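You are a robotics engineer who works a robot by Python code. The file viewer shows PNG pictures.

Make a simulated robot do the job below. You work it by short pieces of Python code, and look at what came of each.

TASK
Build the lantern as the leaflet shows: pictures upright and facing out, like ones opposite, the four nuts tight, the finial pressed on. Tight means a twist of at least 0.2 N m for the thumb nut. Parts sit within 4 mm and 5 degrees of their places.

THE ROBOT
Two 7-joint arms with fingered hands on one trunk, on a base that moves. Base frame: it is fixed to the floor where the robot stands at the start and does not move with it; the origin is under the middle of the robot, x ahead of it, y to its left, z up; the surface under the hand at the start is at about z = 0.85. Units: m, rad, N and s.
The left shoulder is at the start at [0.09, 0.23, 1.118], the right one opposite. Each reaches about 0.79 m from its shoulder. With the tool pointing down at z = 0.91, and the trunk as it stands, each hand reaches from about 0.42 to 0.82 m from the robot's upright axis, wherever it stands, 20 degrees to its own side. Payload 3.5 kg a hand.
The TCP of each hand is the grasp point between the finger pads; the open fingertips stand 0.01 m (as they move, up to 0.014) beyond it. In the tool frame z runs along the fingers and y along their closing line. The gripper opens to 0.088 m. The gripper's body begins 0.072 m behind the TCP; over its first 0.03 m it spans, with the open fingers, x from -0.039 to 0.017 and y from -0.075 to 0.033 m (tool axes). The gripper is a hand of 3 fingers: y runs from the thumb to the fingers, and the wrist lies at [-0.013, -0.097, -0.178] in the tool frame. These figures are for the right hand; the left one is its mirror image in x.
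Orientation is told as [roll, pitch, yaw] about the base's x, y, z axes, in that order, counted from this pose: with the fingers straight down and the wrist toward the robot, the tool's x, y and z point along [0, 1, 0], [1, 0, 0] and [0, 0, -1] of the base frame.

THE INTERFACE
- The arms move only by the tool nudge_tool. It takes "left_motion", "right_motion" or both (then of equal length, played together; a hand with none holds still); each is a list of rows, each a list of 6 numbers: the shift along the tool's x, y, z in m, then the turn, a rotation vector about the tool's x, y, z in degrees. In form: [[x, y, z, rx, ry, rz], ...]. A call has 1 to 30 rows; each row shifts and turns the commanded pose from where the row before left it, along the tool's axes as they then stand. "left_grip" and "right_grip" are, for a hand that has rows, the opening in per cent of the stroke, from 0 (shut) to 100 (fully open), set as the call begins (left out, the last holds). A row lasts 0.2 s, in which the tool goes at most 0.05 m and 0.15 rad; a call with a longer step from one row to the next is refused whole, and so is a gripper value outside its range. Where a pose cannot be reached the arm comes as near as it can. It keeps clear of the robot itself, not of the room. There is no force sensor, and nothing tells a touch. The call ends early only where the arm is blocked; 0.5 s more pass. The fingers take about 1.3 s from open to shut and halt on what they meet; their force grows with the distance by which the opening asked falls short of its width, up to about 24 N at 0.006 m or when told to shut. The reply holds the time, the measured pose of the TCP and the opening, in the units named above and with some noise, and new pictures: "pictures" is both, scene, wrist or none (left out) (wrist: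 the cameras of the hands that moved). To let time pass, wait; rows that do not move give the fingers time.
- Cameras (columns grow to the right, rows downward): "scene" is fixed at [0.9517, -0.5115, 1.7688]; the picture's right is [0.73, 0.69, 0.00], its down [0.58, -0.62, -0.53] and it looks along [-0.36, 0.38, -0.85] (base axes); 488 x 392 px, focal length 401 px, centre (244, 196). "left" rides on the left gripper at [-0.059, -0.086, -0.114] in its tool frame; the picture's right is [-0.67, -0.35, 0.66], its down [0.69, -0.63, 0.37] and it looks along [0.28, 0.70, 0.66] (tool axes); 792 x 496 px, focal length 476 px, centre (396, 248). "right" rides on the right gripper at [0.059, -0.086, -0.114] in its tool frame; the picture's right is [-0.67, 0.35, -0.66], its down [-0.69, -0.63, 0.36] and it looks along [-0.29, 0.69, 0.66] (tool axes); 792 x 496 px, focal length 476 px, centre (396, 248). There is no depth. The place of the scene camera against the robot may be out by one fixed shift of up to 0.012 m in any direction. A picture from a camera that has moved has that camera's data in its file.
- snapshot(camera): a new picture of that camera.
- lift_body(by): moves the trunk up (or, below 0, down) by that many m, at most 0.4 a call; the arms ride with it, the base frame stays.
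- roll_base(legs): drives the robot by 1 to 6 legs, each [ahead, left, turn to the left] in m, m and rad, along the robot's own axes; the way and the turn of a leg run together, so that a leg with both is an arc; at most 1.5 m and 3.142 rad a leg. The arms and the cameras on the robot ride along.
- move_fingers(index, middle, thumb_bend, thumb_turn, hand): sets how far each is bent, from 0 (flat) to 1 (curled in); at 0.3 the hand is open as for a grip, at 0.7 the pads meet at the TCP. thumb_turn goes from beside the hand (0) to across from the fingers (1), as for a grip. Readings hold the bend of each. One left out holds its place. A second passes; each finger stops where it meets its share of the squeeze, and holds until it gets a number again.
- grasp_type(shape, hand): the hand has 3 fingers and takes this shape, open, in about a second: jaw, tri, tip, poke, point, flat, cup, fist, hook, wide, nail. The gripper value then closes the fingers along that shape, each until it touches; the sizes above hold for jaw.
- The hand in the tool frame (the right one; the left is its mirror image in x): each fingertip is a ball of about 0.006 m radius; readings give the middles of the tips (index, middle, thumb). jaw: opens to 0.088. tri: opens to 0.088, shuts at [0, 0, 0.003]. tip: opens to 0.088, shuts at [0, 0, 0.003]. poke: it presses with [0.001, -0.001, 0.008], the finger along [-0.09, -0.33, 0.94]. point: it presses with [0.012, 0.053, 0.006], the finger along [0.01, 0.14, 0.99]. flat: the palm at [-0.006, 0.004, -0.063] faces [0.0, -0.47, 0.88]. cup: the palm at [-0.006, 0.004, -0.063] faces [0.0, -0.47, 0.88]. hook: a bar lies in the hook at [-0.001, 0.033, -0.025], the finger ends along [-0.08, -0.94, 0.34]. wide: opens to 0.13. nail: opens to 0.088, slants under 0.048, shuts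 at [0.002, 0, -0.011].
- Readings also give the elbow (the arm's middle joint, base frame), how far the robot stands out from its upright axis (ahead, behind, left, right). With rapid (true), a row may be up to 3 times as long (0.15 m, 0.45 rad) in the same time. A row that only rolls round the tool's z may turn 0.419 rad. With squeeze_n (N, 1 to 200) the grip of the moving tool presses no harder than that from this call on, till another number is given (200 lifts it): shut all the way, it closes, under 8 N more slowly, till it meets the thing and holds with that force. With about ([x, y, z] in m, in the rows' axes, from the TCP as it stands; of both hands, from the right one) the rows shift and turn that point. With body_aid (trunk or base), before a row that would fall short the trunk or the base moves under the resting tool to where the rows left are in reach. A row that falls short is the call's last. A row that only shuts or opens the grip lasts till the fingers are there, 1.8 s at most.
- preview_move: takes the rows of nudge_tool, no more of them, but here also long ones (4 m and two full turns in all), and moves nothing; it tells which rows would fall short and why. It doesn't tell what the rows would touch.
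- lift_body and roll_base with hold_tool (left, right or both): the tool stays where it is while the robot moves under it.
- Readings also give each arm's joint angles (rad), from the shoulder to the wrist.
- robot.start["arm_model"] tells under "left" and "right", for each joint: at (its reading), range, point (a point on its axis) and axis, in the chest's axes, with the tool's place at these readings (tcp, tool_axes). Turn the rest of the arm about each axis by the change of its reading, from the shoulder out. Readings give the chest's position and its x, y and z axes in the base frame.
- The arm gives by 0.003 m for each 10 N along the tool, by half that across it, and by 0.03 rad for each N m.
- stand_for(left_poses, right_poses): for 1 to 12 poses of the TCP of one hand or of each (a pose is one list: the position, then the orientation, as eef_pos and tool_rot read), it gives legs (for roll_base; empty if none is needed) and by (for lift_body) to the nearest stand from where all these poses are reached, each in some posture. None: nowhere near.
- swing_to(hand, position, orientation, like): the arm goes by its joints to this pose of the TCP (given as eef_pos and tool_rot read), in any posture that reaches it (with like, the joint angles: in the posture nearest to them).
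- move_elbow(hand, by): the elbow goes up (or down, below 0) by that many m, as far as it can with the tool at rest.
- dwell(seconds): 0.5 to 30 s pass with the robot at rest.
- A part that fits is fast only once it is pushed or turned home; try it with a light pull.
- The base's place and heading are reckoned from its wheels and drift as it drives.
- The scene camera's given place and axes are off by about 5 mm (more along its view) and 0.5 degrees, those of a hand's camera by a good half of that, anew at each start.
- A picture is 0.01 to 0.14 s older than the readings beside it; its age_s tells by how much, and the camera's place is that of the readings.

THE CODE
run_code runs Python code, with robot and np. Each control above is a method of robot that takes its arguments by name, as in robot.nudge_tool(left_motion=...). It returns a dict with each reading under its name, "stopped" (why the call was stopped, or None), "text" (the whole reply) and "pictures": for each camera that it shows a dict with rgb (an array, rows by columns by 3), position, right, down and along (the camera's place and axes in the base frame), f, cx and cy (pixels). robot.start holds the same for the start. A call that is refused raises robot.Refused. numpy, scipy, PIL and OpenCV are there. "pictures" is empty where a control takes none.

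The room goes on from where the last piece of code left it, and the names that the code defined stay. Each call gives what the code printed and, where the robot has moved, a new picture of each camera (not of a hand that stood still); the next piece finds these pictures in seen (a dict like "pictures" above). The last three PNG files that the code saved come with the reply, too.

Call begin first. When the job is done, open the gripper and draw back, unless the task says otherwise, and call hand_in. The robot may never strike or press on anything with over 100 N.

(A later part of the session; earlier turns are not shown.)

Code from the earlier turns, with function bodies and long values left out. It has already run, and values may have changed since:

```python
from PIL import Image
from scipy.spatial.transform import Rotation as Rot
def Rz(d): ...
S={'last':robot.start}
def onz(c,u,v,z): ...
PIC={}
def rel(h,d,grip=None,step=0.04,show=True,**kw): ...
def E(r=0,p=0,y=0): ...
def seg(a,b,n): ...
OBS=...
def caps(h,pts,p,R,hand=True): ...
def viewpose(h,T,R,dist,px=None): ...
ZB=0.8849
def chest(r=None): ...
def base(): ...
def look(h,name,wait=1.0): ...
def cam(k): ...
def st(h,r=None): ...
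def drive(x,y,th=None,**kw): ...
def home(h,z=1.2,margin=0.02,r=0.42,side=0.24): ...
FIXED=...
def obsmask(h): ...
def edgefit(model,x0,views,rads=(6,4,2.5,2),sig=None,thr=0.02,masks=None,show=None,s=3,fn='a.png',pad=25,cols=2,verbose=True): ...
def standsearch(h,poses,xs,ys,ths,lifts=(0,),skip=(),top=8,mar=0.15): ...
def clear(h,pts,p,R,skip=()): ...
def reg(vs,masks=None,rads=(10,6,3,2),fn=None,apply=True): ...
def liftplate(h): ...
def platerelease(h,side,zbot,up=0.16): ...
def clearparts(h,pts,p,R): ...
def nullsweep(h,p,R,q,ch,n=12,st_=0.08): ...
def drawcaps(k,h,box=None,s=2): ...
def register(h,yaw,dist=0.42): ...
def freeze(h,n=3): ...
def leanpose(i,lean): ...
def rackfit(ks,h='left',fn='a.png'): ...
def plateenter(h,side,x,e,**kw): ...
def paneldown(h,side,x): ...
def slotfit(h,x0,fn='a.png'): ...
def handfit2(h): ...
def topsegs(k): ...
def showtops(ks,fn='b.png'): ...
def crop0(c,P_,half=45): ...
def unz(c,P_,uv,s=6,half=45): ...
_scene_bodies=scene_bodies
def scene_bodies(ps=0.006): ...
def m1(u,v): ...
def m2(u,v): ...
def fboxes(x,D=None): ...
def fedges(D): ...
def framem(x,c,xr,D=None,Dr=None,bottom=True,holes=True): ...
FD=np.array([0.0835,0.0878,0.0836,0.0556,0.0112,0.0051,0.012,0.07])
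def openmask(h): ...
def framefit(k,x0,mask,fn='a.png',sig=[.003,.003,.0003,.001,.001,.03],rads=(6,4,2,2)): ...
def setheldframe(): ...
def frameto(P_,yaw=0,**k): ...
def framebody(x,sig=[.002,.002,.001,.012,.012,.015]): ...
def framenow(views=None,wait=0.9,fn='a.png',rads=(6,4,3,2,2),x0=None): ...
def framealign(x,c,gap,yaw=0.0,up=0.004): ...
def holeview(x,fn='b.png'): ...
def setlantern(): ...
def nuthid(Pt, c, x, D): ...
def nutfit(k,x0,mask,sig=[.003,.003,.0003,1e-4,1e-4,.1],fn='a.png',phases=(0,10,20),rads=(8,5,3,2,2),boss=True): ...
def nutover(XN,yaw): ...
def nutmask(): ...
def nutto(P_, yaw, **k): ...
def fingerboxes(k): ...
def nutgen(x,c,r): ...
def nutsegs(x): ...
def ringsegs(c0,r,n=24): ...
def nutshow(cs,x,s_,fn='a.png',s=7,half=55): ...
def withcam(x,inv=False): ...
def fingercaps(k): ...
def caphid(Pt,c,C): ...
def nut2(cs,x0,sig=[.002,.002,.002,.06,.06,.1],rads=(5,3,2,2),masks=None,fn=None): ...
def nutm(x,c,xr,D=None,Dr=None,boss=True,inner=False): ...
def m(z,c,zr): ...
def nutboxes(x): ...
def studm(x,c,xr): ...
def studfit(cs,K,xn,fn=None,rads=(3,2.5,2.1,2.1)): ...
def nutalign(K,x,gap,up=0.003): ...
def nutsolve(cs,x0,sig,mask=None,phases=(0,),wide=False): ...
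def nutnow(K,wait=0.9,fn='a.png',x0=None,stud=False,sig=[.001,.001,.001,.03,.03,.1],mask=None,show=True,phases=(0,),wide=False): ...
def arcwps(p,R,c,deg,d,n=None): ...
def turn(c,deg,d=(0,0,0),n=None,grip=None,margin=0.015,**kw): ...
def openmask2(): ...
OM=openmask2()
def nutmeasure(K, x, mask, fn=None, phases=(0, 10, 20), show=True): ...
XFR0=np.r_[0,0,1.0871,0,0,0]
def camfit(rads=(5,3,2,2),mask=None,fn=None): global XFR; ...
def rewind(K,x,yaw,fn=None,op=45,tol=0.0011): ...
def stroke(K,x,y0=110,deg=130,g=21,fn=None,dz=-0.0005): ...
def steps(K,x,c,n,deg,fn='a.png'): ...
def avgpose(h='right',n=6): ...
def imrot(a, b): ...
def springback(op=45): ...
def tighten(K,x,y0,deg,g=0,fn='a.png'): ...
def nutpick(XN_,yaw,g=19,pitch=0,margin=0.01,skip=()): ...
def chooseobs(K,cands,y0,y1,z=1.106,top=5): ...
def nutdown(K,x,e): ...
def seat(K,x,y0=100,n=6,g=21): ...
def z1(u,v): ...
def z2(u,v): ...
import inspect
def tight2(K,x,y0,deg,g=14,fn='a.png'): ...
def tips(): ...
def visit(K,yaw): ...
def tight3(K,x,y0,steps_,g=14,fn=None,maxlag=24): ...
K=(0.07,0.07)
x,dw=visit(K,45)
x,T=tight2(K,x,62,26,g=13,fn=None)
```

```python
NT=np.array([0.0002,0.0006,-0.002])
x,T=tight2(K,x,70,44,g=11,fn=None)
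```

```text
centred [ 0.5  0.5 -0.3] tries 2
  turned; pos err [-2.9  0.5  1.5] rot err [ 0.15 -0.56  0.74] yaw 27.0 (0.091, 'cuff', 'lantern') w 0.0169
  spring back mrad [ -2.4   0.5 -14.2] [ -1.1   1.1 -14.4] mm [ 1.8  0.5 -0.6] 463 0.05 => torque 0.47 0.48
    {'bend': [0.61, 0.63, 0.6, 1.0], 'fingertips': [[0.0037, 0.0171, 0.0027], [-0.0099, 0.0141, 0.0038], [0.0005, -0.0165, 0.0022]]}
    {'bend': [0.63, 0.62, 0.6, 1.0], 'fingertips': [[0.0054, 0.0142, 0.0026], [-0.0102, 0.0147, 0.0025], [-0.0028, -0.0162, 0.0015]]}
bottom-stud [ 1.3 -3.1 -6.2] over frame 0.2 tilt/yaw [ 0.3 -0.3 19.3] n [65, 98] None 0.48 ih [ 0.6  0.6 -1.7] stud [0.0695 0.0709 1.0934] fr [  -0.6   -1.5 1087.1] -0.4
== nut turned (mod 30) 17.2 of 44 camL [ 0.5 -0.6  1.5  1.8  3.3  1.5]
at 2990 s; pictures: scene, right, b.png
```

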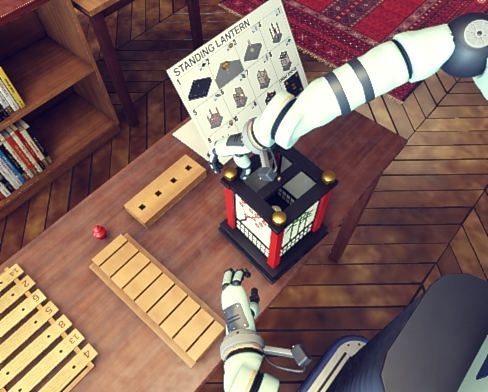

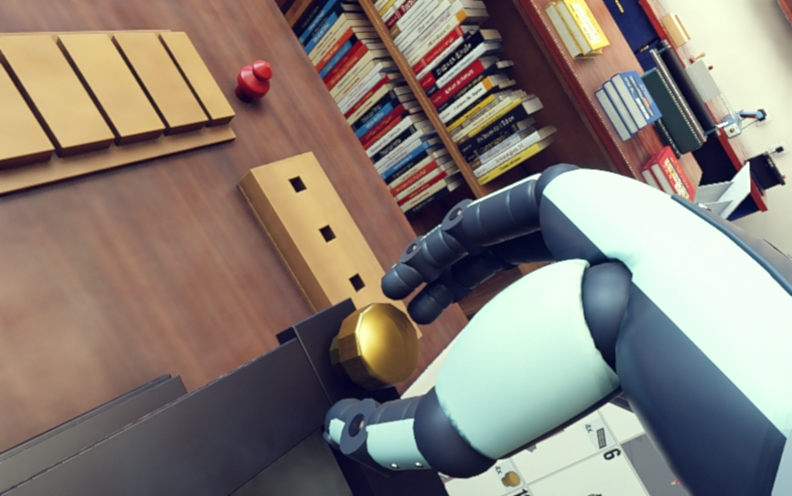

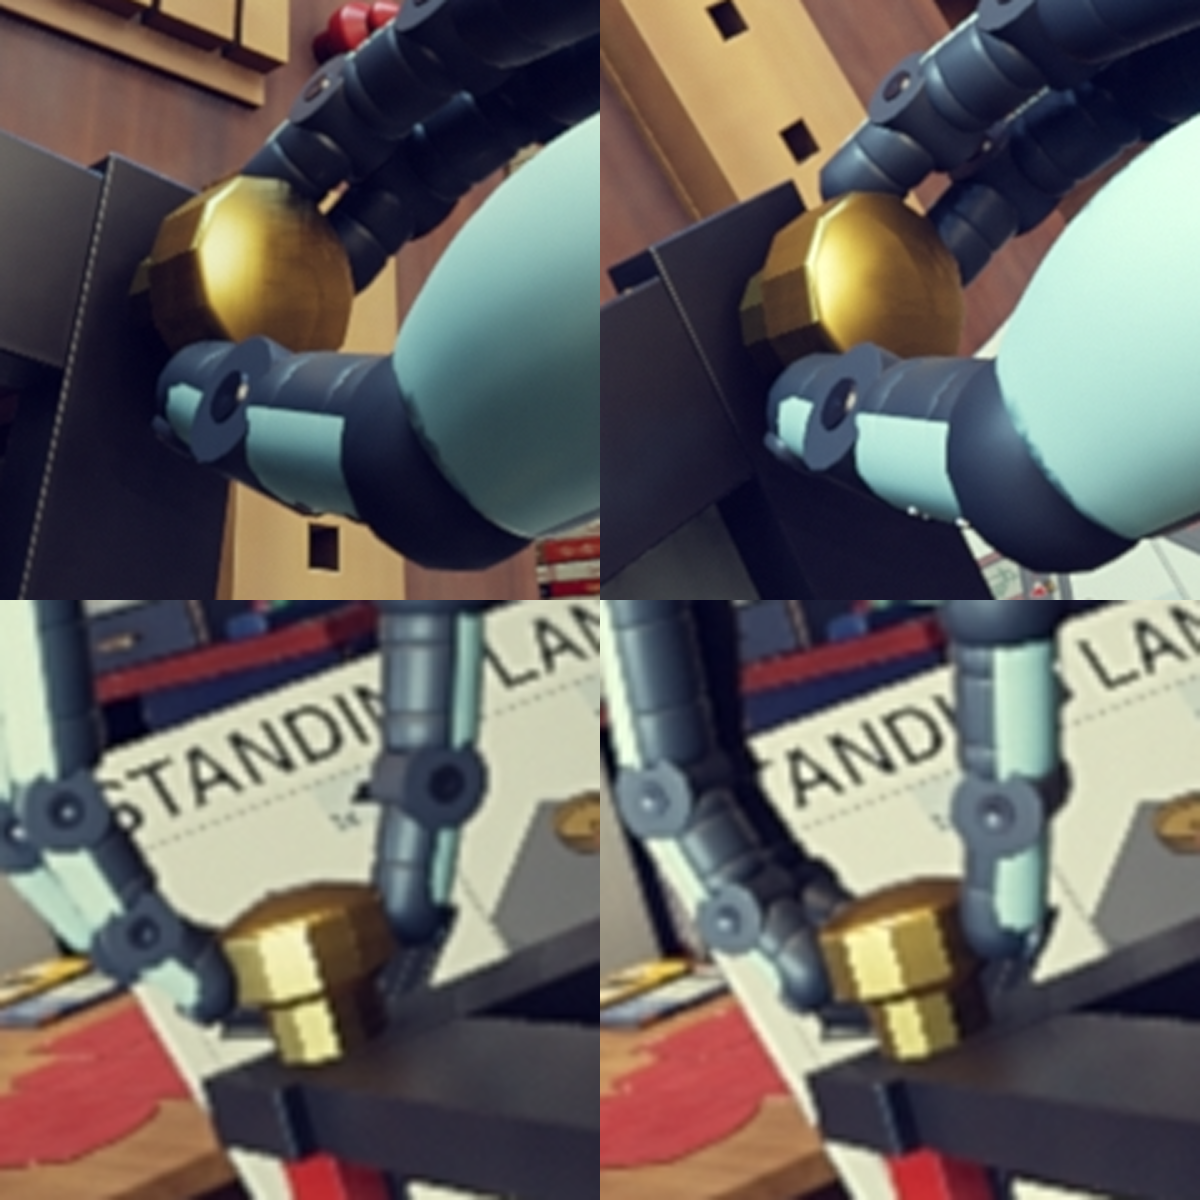

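```python
K=(0.07,-0.07);x,dw=visit(K,55)
rel('right',dw*[0,0,0.92],step=0.004,show=False)
x,T=tight2(K,x,55,26,g=11,fn=None)
```

```text
right t 2993.8 p [ 0.0672 -0.0729  1.1512] rpy [ 0.5  0.2 54.9] w 0.0394 q [ 1.62  0.98 -1.54  1.48  2.09 -0.9   0.17] stop None
   err mm [-2.6 -2.1  1.2] deg [ 0.2  0.5 -0.1] clear (0.097, 'palm', 'lantern')
right t 2994.7 p [ 0.072  -0.0698  1.119 ] rpy [-0.1  0.1 54.9] w 0.0394 q [ 1.58  0.95 -1.55  1.46  2.02 -0.84  0.16] stop None
   err mm [ 2.1  1.  -2.2] deg [-0.1  0.  -0.1] clear (0.106, 'cuff', 'lantern')
bottom-stud [-0.8 -0.  -6. ] over frame -0.1 tilt/yaw [0.3 0.2 3.9] n [58, 101] None 0.34 ih [ 0.1 -1.9 11.1] stud [ 0.0705 -0.07    1.0929] fr [  -1.4    0.3 1087.1] 0.1
offset [ -1.4  -2.2 -13. ]
bottom-stud [-0.9  0.2 -5.9] over frame -0.1 tilt/yaw [ 0.2 -0.1  3.8] n [67, 99] None 0.35 ih [ 0.3  0.8 11.5] stud [ 0.0705 -0.07    1.0929] fr [  -1.6    0.5 1087.1] 0.0
offset [  0.1   0.2 -13.5]
  centred [-0.1 -0.1 -0.7] tries 2
  turned; pos err [-0.9  0.  -0.2] rot err [-0.09 -0.18  0.5 ] yaw 29.6 (0.091, 'cuff', 'lantern') w 0.0153
  spring back mrad [ -2.4  -0.1 -10.7] [ 1.5 -3.  -6.4] mm [ 2.9 -3.8  1. ] 275 0.06 => torque 0.36 0.21
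    {'bend': [0.62, 0.62, 0.61, 1.0], 'fingertips': [[0.0039, 0.0154, 0.0032], [-0.0112, 0.0149, 0.0026], [-0.0018, -0.0158, 0.002]]}
    {'bend': [0.62, 0.62, 0.6, 1.0], 'fingertips': [[0.0021, 0.0136, 0.0029], [-0.0082, 0.0147, 0.003], [-0.006, -0.0169, 0.0029]]}
bottom-stud [-1.1  0.1 -6.1] over frame -0.3 tilt/yaw [ 0.4  0.1 33.3] n [67, 97] None 0.38 ih [ 1.  -1.5 -3. ] stud [ 0.0705 -0.07    1.0929] fr [  -2.2    0.5 1087.1] -0.1
== nut turned (mod 30) 0.5 of 26 camL [-0.1 -0.9  1.4 -1.   1.6  1. ]
at 3010 s; pictures: scene, right, a.png, b.png
```

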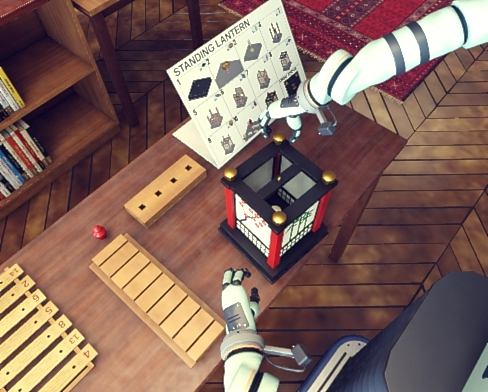

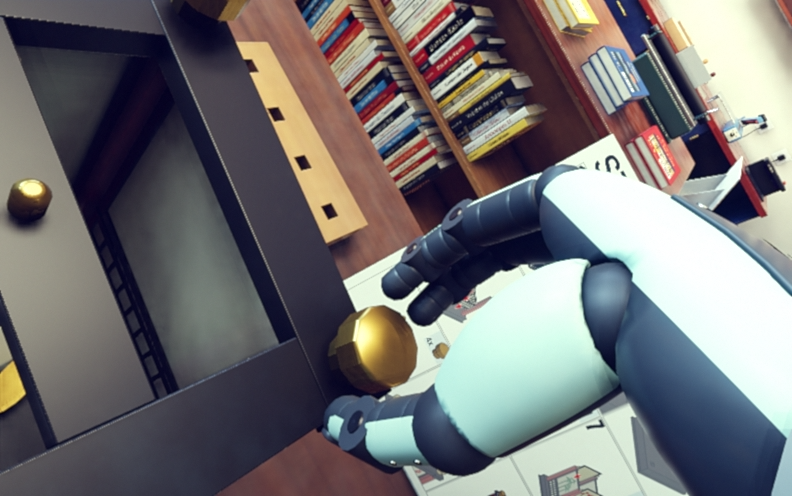

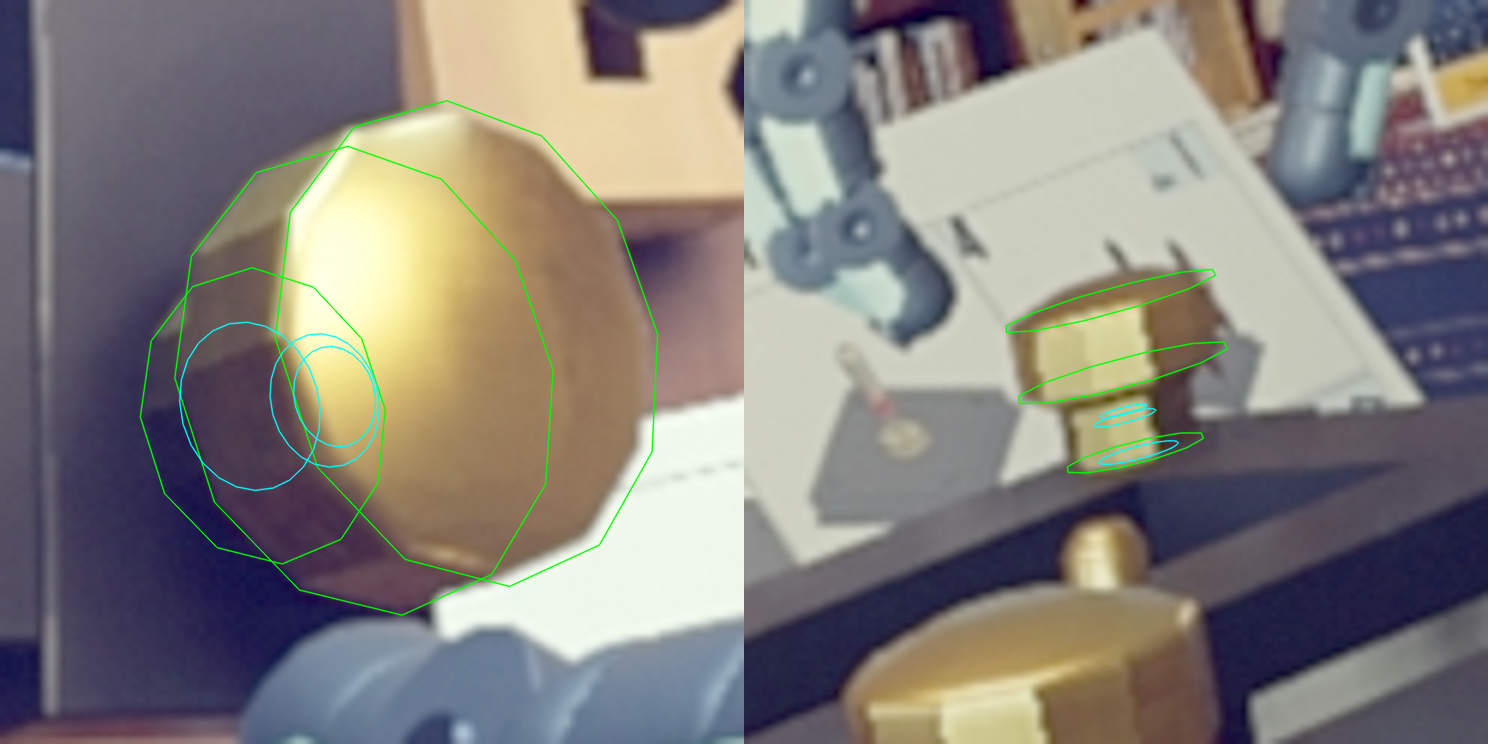

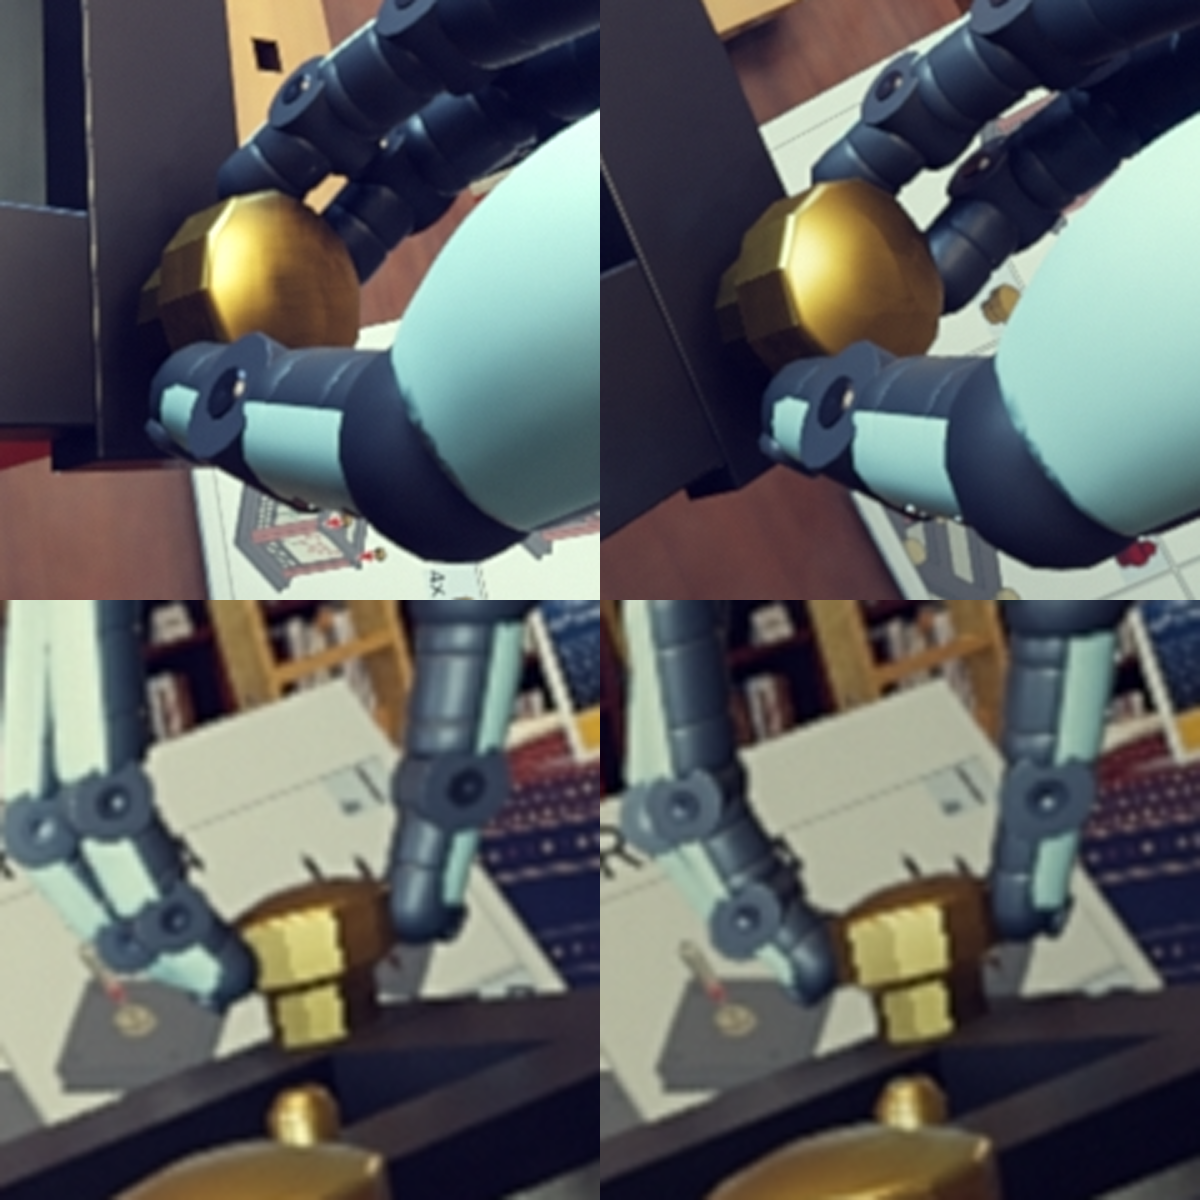

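```python
NT=np.array([0.0,0.0006,-0.002])
x,T=tight2(K,x,65,36,g=11,fn=None);import shutil;shutil.copy('b.png','c.png')
K=(-0.07,0.07);x,dw=visit(K,15)
rel('right',dw*[0,0,0.92],step=0.004,show=False)
x,T=tight2(K,x,15,36,g=11,fn=None)
```

```text
centred [-0.3  0.3 -0.4] tries 2
  turned; pos err [-2.8  2.8 -1. ] rot err [0.07 0.11 1.05] yaw 29.5 (0.091, 'cuff', 'lantern') w 0.0162
  spring back mrad [ -2.6  -0.4 -13.1] [-1.9  2.7 -0.3] mm [ 4.1 -3.4  0.9] 268 0.04 => torque 0.44 0.01
    {'bend': [0.61, 0.63, 0.59, 1.0], 'fingertips': [[0.0071, 0.0148, 0.0041], [-0.0088, 0.0136, 0.003], [0.0009, -0.0168, 0.002]]}
    {'bend': [0.64, 0.62, 0.6, 1.0], 'fingertips': [[0.0028, 0.013, 0.0035], [-0.0091, 0.0144, 0.0034], [-0.0073, -0.0178, 0.0006]]}
bottom-stud [-2.4  0.5 -5.5] over frame 0.3 tilt/yaw [-0.3  0.5 32.4] n [18, 69] None 0.33 ih [ 2.7  0.4 -4. ] stud [ 0.0705 -0.07    1.0929] fr [   0.5   -4.7 1087.1] -2.6
== nut turned (mod 30) 0.9 of 36 camL [-0.7 -0.9 -0.5 -3.6  2.6  1. ]
right t 3026.9 p [-0.0722  0.0712  1.1506] rpy [-0.1 -0.1 15. ] w 0.0404 q [ 2.08  0.57 -1.84  1.88  1.57 -1.19  2.09] stop None
   err mm [-1.5  1.3  0.6] deg [-0.1 -0.1  0. ] clear (0.097, 'palm', 'lantern')
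right t 3028.5 p [-0.0692  0.0699  1.1187] rpy [-0.1 -0.1 15. ] w 0.0404 q [ 2.02  0.54 -1.87  1.88  1.48 -1.18  2.14] stop None
   err mm [ 1.5 -0.  -1.9] deg [-0.1 -0.1  0. ] clear (0.105, 'cuff', 'lantern')
bottom-stud [ 0.5  0.9 -6.7] over frame -0.3 tilt/yaw [-1.1  0.9 33.3] n [33, 66] None 0.41 ih [ 0.8  1.5 10.8] stud [-0.0708  0.0693  1.0935] fr [  -3.5   -1.1 1087.1] -1.3
offset [  0.7   1.  -12.8]
bottom-stud [ 1.2  2.5 -6.3] over frame 0.1 tilt/yaw [ 0.2 -0.8 45.4] n [31, 94] None 0.44 ih [ 1.3  1.8 11.4] stud [-0.0708  0.0693  1.0935] fr [  -4.    -1.4 1087.1] -1.4
offset [  0.9   1.5 -13.4]
  centred [-1.3  0.8 -0.4] tries 3
  turned; pos err [ 2.2 -0.2 -1. ] rot err [0.24 0.15 0.01] yaw -20.9 (0.076, 'cam', 'other') w 0.0091
  spring back mrad [-0.5  0.7 -3.6] [-1.6  1.1 -1.5] mm [-0.7  0.7 -0.4] 161 0.05 => torque 0.12 0.05
    {'bend': [0.63, 0.6, 0.61, 1.0], 'fingertips': [[0.0072, 0.0151, 0.0026], [-0.009, 0.0165, 0.0036], [0.0002, -0.0138, 0.002]]}
    {'bend': [0.71, 0.7, 0.69, 0.98], 'fingertips': [[0.0015, 0.0059, 0.0011], [-0.01, 0.0083, 0.0021], [0.0077, 0.0021, -0.0035]]}
bottom-stud [ 1.   0.2 -7.1] over frame -0.7 tilt/yaw [-0.3  0.  30.6] n [7, 37] None 0.27 ih [-4.1 -4.3 -1.3] stud [-0.0708  0.0693  1.0935] fr [   1.     1.6 1087.1] 0.6
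== nut turned (mod 30) 14.8 of 36 camL [ 0.9  1.   0.9  0.8 -2.8  2.4]
at 3046 s; pictures: scene, right, c.png, a.png, b.png
```

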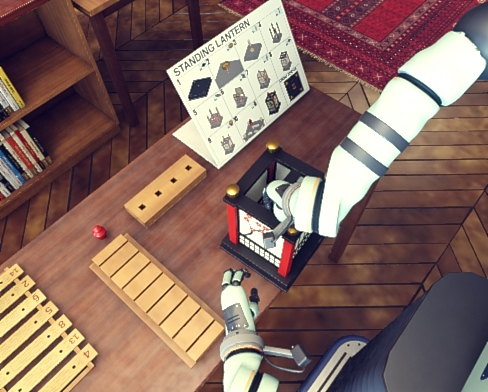

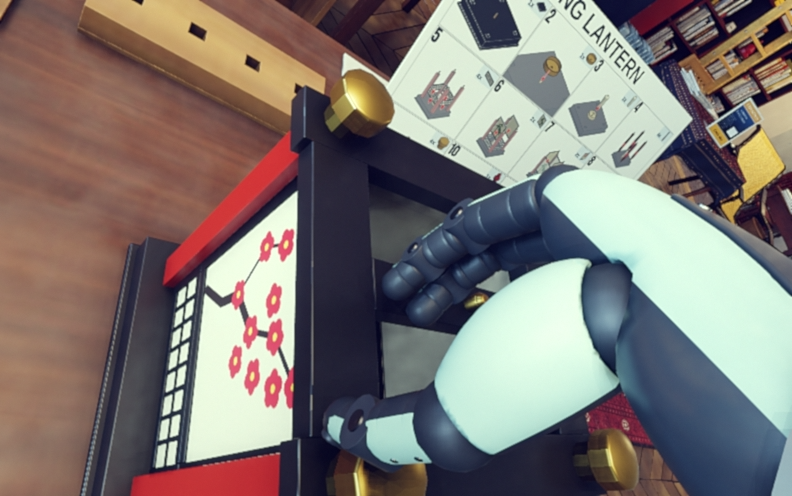

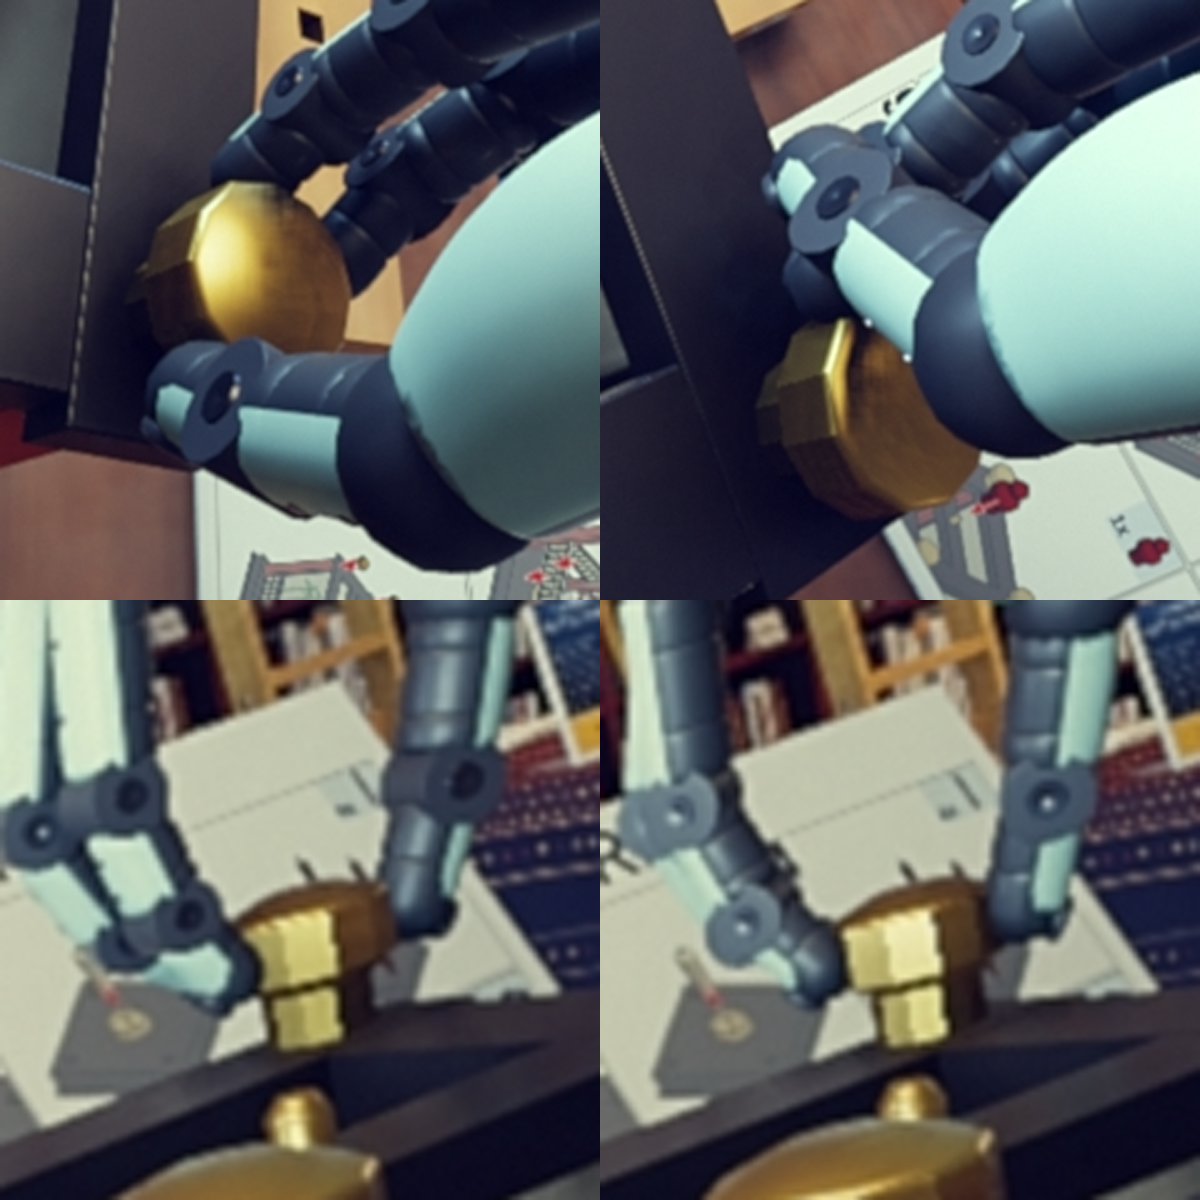

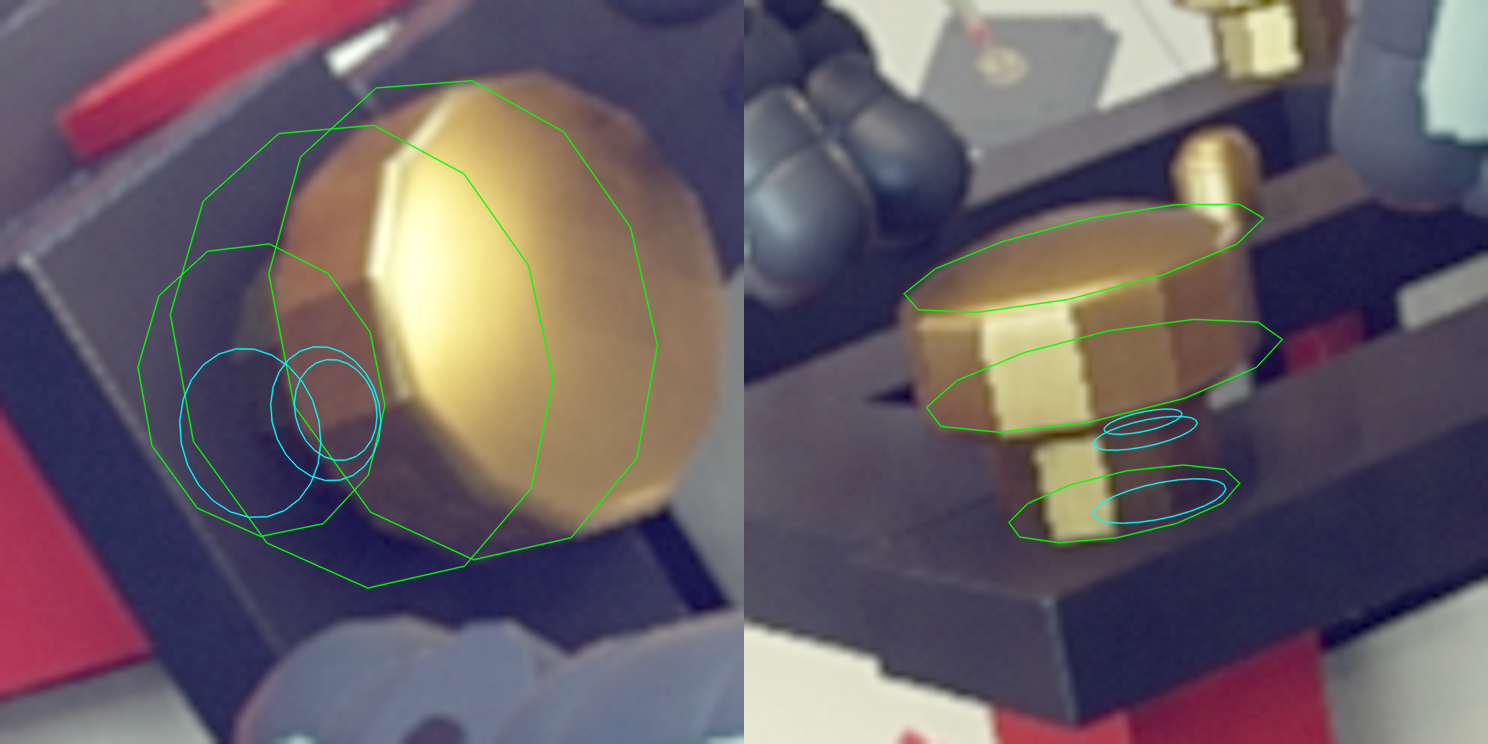

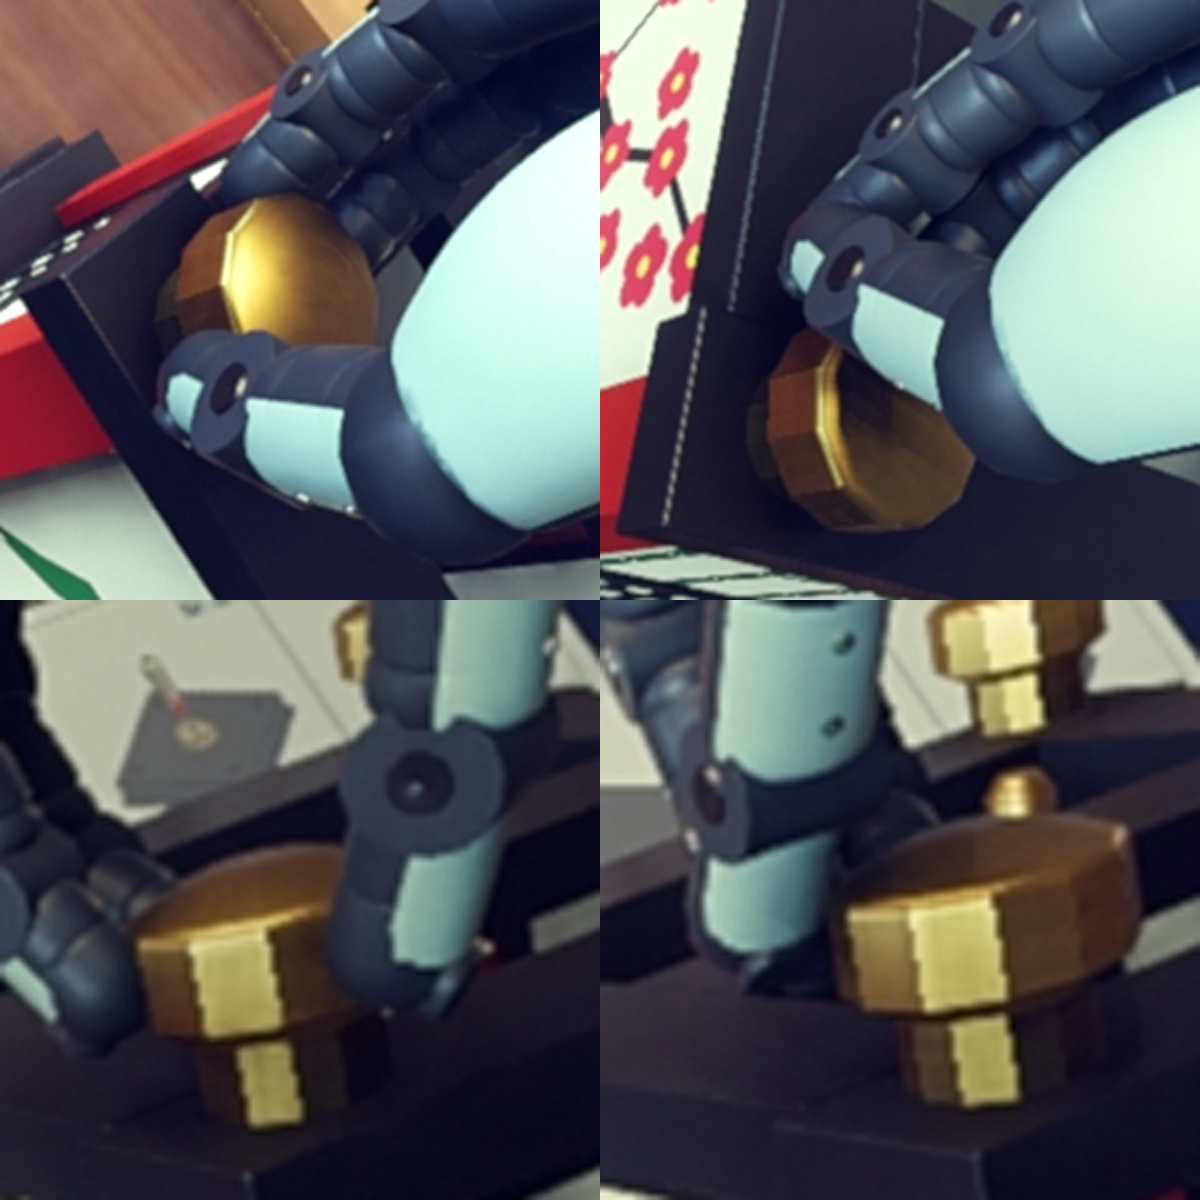

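```python
rel('right',[0,0,0.03],step=0.005);rel('right',[0,0,0.05],step=0.015)
look('right','pa',0.5);look('left','pb',0);look('scene','sc',0)
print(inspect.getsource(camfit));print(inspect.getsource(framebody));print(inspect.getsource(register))
```

```text
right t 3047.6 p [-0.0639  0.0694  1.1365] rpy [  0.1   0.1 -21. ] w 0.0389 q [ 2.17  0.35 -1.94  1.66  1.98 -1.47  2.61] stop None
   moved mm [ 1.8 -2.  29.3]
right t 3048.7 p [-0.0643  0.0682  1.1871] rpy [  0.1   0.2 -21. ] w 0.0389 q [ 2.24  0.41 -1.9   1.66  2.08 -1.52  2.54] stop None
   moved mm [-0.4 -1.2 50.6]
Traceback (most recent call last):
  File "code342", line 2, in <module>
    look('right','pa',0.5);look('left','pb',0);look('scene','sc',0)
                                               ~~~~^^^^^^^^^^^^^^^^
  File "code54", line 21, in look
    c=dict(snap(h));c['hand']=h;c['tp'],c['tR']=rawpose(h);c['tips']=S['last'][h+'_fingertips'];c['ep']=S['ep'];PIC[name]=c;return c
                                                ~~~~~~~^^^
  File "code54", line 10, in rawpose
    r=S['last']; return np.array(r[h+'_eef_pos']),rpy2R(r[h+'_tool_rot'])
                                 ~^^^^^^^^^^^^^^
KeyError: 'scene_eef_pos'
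at 3049 s; pictures: scene, right
```

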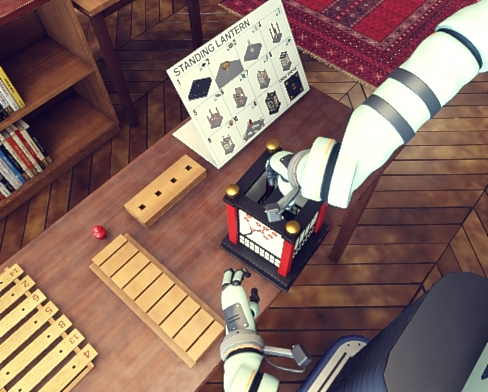

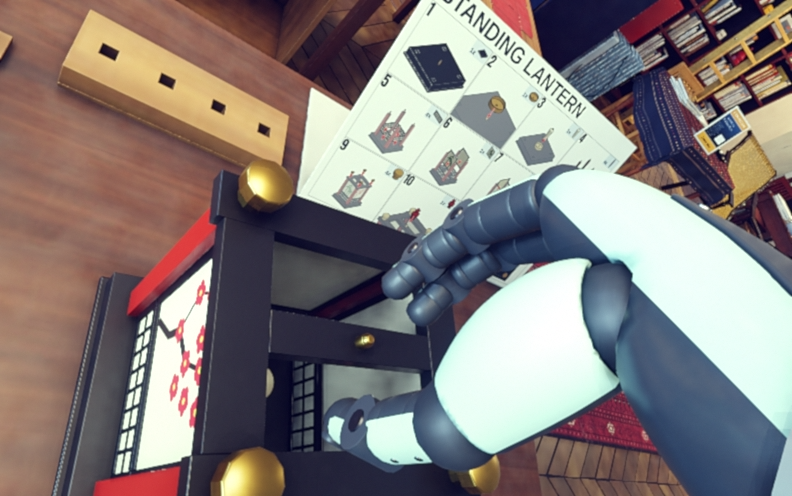

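```python
def sv(k,fn): Image.fromarray(np.asarray(PIC[k]['rgb'],np.uint8)).save(fn)
sv('pb','a.png')
```

```text
at 3049 s; pictures: a.png
```

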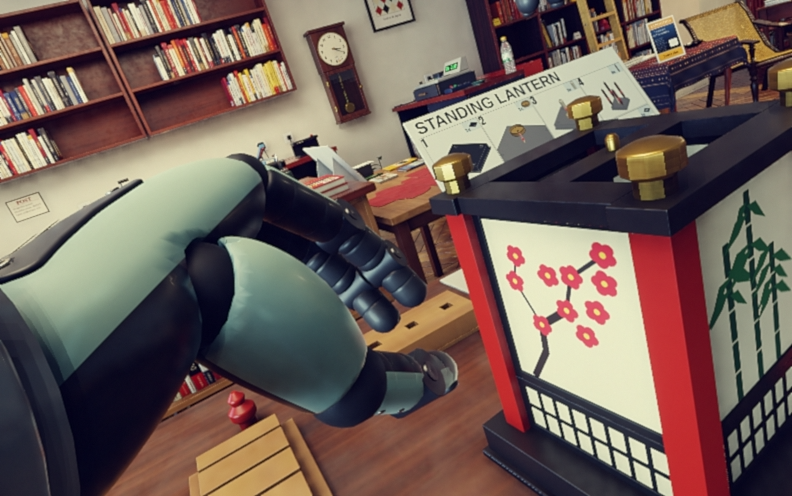

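```python
ca,cb=cam('pa'),cam('pb');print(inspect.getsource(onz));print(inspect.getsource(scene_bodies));print(XFR0,FD)
for uv in [(268,180),(248,487),(366,340)]: print(onz(ca,uv,1.109 if uv[0]<300 else 1.093))
```

```text
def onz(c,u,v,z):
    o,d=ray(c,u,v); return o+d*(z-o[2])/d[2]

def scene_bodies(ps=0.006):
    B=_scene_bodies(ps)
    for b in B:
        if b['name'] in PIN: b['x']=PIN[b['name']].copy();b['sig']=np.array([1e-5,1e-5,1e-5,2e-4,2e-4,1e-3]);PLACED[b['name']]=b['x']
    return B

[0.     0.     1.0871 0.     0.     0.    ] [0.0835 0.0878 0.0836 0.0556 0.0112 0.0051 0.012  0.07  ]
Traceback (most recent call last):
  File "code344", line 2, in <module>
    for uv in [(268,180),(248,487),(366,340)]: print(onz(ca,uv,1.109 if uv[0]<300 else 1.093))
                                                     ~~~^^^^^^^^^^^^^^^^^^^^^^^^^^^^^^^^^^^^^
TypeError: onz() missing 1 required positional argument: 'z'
at 3049 s; pictures: none, as the robot has not moved
```

```python
a=onz(ca,268,180,1.109);b=onz(ca,248,487,1.109);pn=onz(ca,366,340,1.093);print(a,b,pn)
yw=np.arctan2(*(a-b)[[1,0]]);print(np.degrees(yw))
def framefit(x0,ks=('pa','pb'),fn='a.png',rads=(10,6,4,2.5,2)):
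    return edgefit(lambda x,c,xr:framem(x,c,xr,holes=False),x0,list(ks),rads=rads,sig=[.005,.005,.0008,.004,.004,.05],masks=[OM if PIC[k]['hand']=='right' else obsmask('left') for k in ks],fn=fn)
XL=framefit(np.r_[pn[:2],1.0871,0,0,yw]);print(np.degrees(XL[3:]))
```

```text
[0.036  0.0951 1.109 ] [-0.1026  0.0683  1.109 ] [-0.0194  0.0105  1.093 ]
10.957548882530814
fit [-0.0194  0.0108  1.0871 -0.0038 -0.005   0.1928] sd [0.07 0.06 0.05 0.76 0.63 1.01] n [96, 130] med res 0.49
[-0.2165 -0.2836 11.0469]
at 3049 s; pictures: a.png
```

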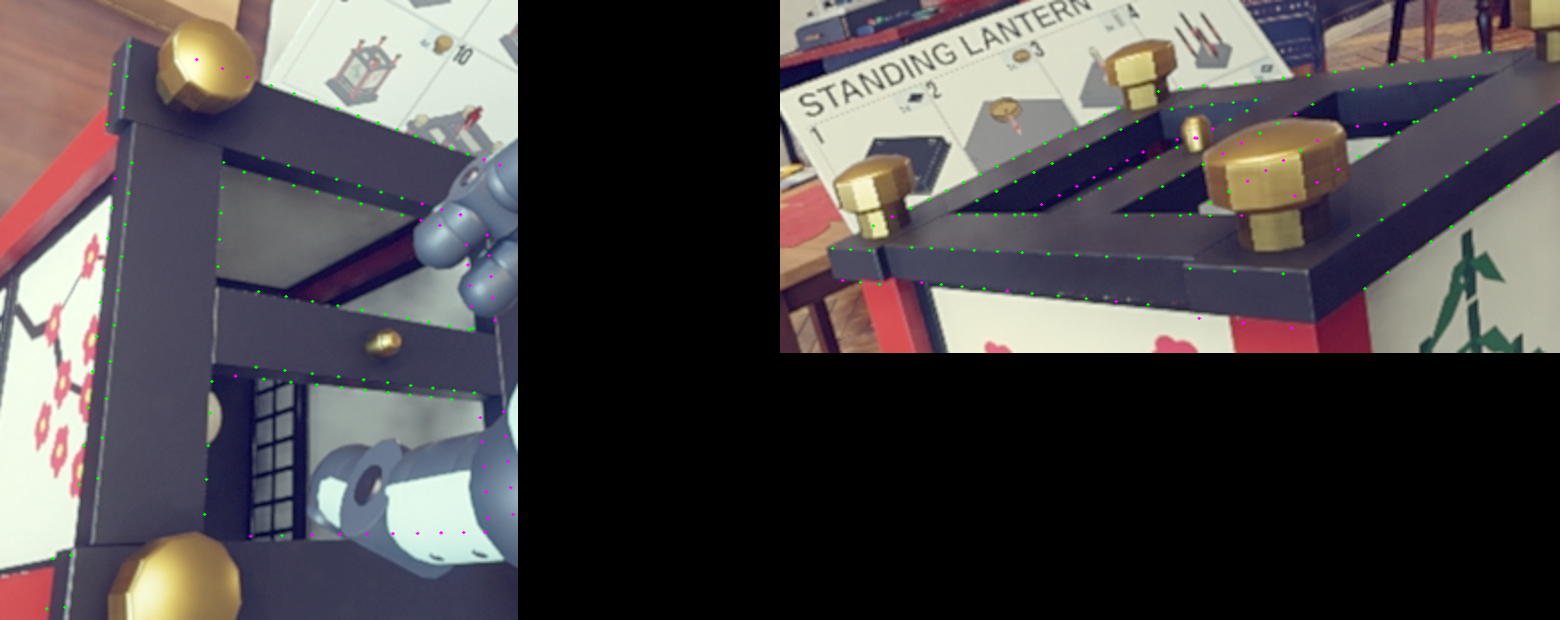

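```python
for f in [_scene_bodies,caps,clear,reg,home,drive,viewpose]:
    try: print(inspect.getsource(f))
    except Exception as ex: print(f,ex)
print(list(OBS),base(),S['last']['trunk travel left (down, up)'],S['last']['stands out'])
```

```text
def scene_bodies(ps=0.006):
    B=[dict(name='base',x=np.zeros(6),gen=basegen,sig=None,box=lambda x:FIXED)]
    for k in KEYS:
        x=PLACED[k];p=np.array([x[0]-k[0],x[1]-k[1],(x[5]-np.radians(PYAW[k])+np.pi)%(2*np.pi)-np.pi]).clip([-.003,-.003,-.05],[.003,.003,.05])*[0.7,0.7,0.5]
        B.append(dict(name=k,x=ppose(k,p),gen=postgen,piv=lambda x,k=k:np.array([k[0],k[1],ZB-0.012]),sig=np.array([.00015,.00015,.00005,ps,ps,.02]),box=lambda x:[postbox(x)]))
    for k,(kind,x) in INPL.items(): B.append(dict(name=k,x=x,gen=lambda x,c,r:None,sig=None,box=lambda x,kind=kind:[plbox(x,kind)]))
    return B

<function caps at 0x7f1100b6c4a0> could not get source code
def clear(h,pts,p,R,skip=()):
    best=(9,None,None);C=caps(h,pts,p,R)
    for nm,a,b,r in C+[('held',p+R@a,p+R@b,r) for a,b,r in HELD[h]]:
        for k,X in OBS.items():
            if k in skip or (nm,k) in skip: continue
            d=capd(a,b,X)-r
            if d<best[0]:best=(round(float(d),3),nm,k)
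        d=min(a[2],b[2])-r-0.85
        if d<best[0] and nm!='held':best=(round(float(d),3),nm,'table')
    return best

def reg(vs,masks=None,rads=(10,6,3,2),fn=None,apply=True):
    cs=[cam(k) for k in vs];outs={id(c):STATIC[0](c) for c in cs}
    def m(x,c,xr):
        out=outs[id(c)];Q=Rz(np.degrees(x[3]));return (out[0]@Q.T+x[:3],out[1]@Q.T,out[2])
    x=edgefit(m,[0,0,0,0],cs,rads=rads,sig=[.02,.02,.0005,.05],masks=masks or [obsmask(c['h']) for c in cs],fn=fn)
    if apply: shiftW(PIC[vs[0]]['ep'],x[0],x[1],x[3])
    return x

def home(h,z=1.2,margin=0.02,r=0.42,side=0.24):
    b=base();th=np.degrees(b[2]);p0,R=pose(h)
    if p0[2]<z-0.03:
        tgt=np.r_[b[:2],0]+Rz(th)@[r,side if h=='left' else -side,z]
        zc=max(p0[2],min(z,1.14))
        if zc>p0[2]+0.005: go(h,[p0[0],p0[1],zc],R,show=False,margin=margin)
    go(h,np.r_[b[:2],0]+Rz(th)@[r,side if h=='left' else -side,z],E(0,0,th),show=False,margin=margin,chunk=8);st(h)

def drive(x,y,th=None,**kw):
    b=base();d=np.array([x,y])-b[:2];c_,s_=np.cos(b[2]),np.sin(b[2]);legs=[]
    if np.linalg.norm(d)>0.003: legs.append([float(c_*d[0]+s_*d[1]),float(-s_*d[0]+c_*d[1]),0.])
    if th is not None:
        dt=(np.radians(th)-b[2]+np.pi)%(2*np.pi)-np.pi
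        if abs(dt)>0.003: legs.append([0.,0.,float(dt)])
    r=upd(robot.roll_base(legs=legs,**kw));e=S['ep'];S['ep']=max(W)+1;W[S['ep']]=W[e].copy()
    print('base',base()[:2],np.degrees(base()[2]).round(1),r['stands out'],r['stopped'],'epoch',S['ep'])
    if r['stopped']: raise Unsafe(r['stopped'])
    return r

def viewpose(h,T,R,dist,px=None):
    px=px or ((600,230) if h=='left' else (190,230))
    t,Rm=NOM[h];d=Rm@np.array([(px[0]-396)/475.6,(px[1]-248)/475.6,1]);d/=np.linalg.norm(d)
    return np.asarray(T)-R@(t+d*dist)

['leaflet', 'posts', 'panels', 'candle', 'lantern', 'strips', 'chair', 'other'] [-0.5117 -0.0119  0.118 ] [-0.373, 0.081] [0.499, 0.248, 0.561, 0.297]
at 3049 s; pictures: none, as the robot has not moved
```

```python
print(FIXED,ZB)
print(chest())
```

```text
[(array([0., 0., 0.]), array([[1., 0., 0.],
       [0., 1., 0.],
       [0., 0., 1.]]), [-0.095, -0.095, 0.85], [0.095, 0.095, 0.8849]), (array([0., 0., 0.]), array([[1., 0., 0.],
       [0., 1., 0.],
       [0., 0., 1.]]), [-0.0125, -0.0125, 0.885], [0.0125, 0.0125, 0.96])] 0.8849
(array([-0.5308, -0.0132,  1.2972]), array([[ 0.9931, -0.1159,  0.0212],
       [ 0.1158,  0.9933,  0.004 ],
       [-0.0215, -0.0015,  0.9998]]))
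at 3049 s; pictures: none, as the robot has not moved
```

```python
_setl0=setlantern
def setlantern(x=None):
    _setl0();X=np.vstack([OBS['lantern']]+[seg([a*.095,b*.095,0.885],[c_*.095,d_*.095,0.885],12) for a,b,c_,d_ in ((-1,-1,-1,1),(-1,1,1,1),(1,1,1,-1),(1,-1,-1,-1))][:0])
    if x is not None: X=X@Rz(np.degrees(x[5])).T+[x[0],x[1],0]
    OBS['lantern']=X
setlantern(XL)
Q=Rz(np.degrees(XL[5]));C0=np.r_[XL[:2],0]+Q@[-0.095,0.06,0.873];print(C0)
for yaw,tilt,pit in [(-80,22,0),(-60,22,0),(-45,25,0),(-30,30,0),(0,35,0),(-80,25,-25)]:
    R=Rot.from_rotvec(Q@[0,-np.radians(tilt),0]).as_matrix()@E(0,pit,yaw)
    print(yaw,tilt,pit,R[:,2].round(2));
    standsearch('left',[(C0+[-0.03,0,0.05],R),(C0+[-0.03,0,0.003],R),(C0+[0.02,-0.005,0.003],R)],[-0.62,-0.57,-0.512],[-0.1,-0.012,0.08],[6.8],lifts=(0.1,0.05,0),top=2)
```

```text
[-0.1241  0.0515  0.873 ]
-80 22 0 [ 0.37  0.07 -0.93]
(0.39, -0.62, -0.012, 6.8, 0, np.float64(0.41), -0.002, array([ 1.78,  0.86, -1.63,  1.87,  1.4 , -0.65,  0.14]))
(0.39, -0.62, 0.08, 6.8, 0.05, np.float64(0.49), -0.002, array([ 1.8 ,  0.48, -1.81,  1.57,  1.25, -0.49,  0.34]))
-60 22 0 [ 0.37  0.07 -0.93]
(0.39, -0.62, -0.012, 6.8, 0.1, np.float64(0.5), -0.003, array([ 1.63,  0.61, -1.95,  1.67,  0.43, -0.5 ,  1.27]))
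(0.39, -0.62, -0.012, 6.8, 0.05, np.float64(0.42), -0.003, array([ 1.73,  0.74, -1.84,  1.83,  0.67, -0.61,  1.1 ]))
-45 25 0 [ 0.41  0.08 -0.91]
(0.41, -0.62, -0.1, 6.8, 0.1, np.float64(0.41), 0.001, array([ 1.55,  0.83, -1.99,  1.81,  0.12, -0.69,  1.7 ]))
(0.41, -0.62, -0.012, 6.8, 0.1, np.float64(0.49), 0.001, array([ 1.65,  0.56, -2.02,  1.73,  0.3 , -0.83,  1.81]))
-30 30 0 [ 0.49  0.1  -0.87]
(0.44, -0.62, -0.012, 6.8, 0.1, np.float64(0.42), 0.008, array([ 1.7 ,  0.44, -2.14,  1.76,  0.37, -1.21,  2.28]))
(0.44, -0.62, 0.08, 6.8, 0.1, np.float64(0.46), 0.008, array([ 1.76,  0.17, -2.11,  1.56,  0.57, -1.22,  2.26]))
0 35 0 [ 0.56  0.11 -0.82]
(np.float64(0.34), -0.62, -0.1, 6.8, 0.1, np.float64(0.25), 0.018, array([ 1.49,  0.6 , -2.03,  1.83,  0.45, -1.69,  2.69]))
(np.float64(0.33), -0.62, -0.012, 6.8, 0, np.float64(0.24), 0.018, array([ 1.69,  0.55, -1.72,  2.05,  0.87, -2.08,  2.62]))
-80 25 -25 [ 0.45 -0.34 -0.82]
(0.4, -0.62, -0.1, 6.8, 0.1, np.float64(0.52), -0.0, array([ 0.88,  0.83, -1.03,  1.45, -1.11,  0.66,  1.23]))
(np.float64(0.38), -0.57, 0.08, 6.8, 0.05, np.float64(0.38), -0.0, array([ 1.76,  0.61, -2.  ,  1.8 , -0.79, -0.38,  2.17]))
at 3049 s; pictures: none, as the robot has not moved
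```

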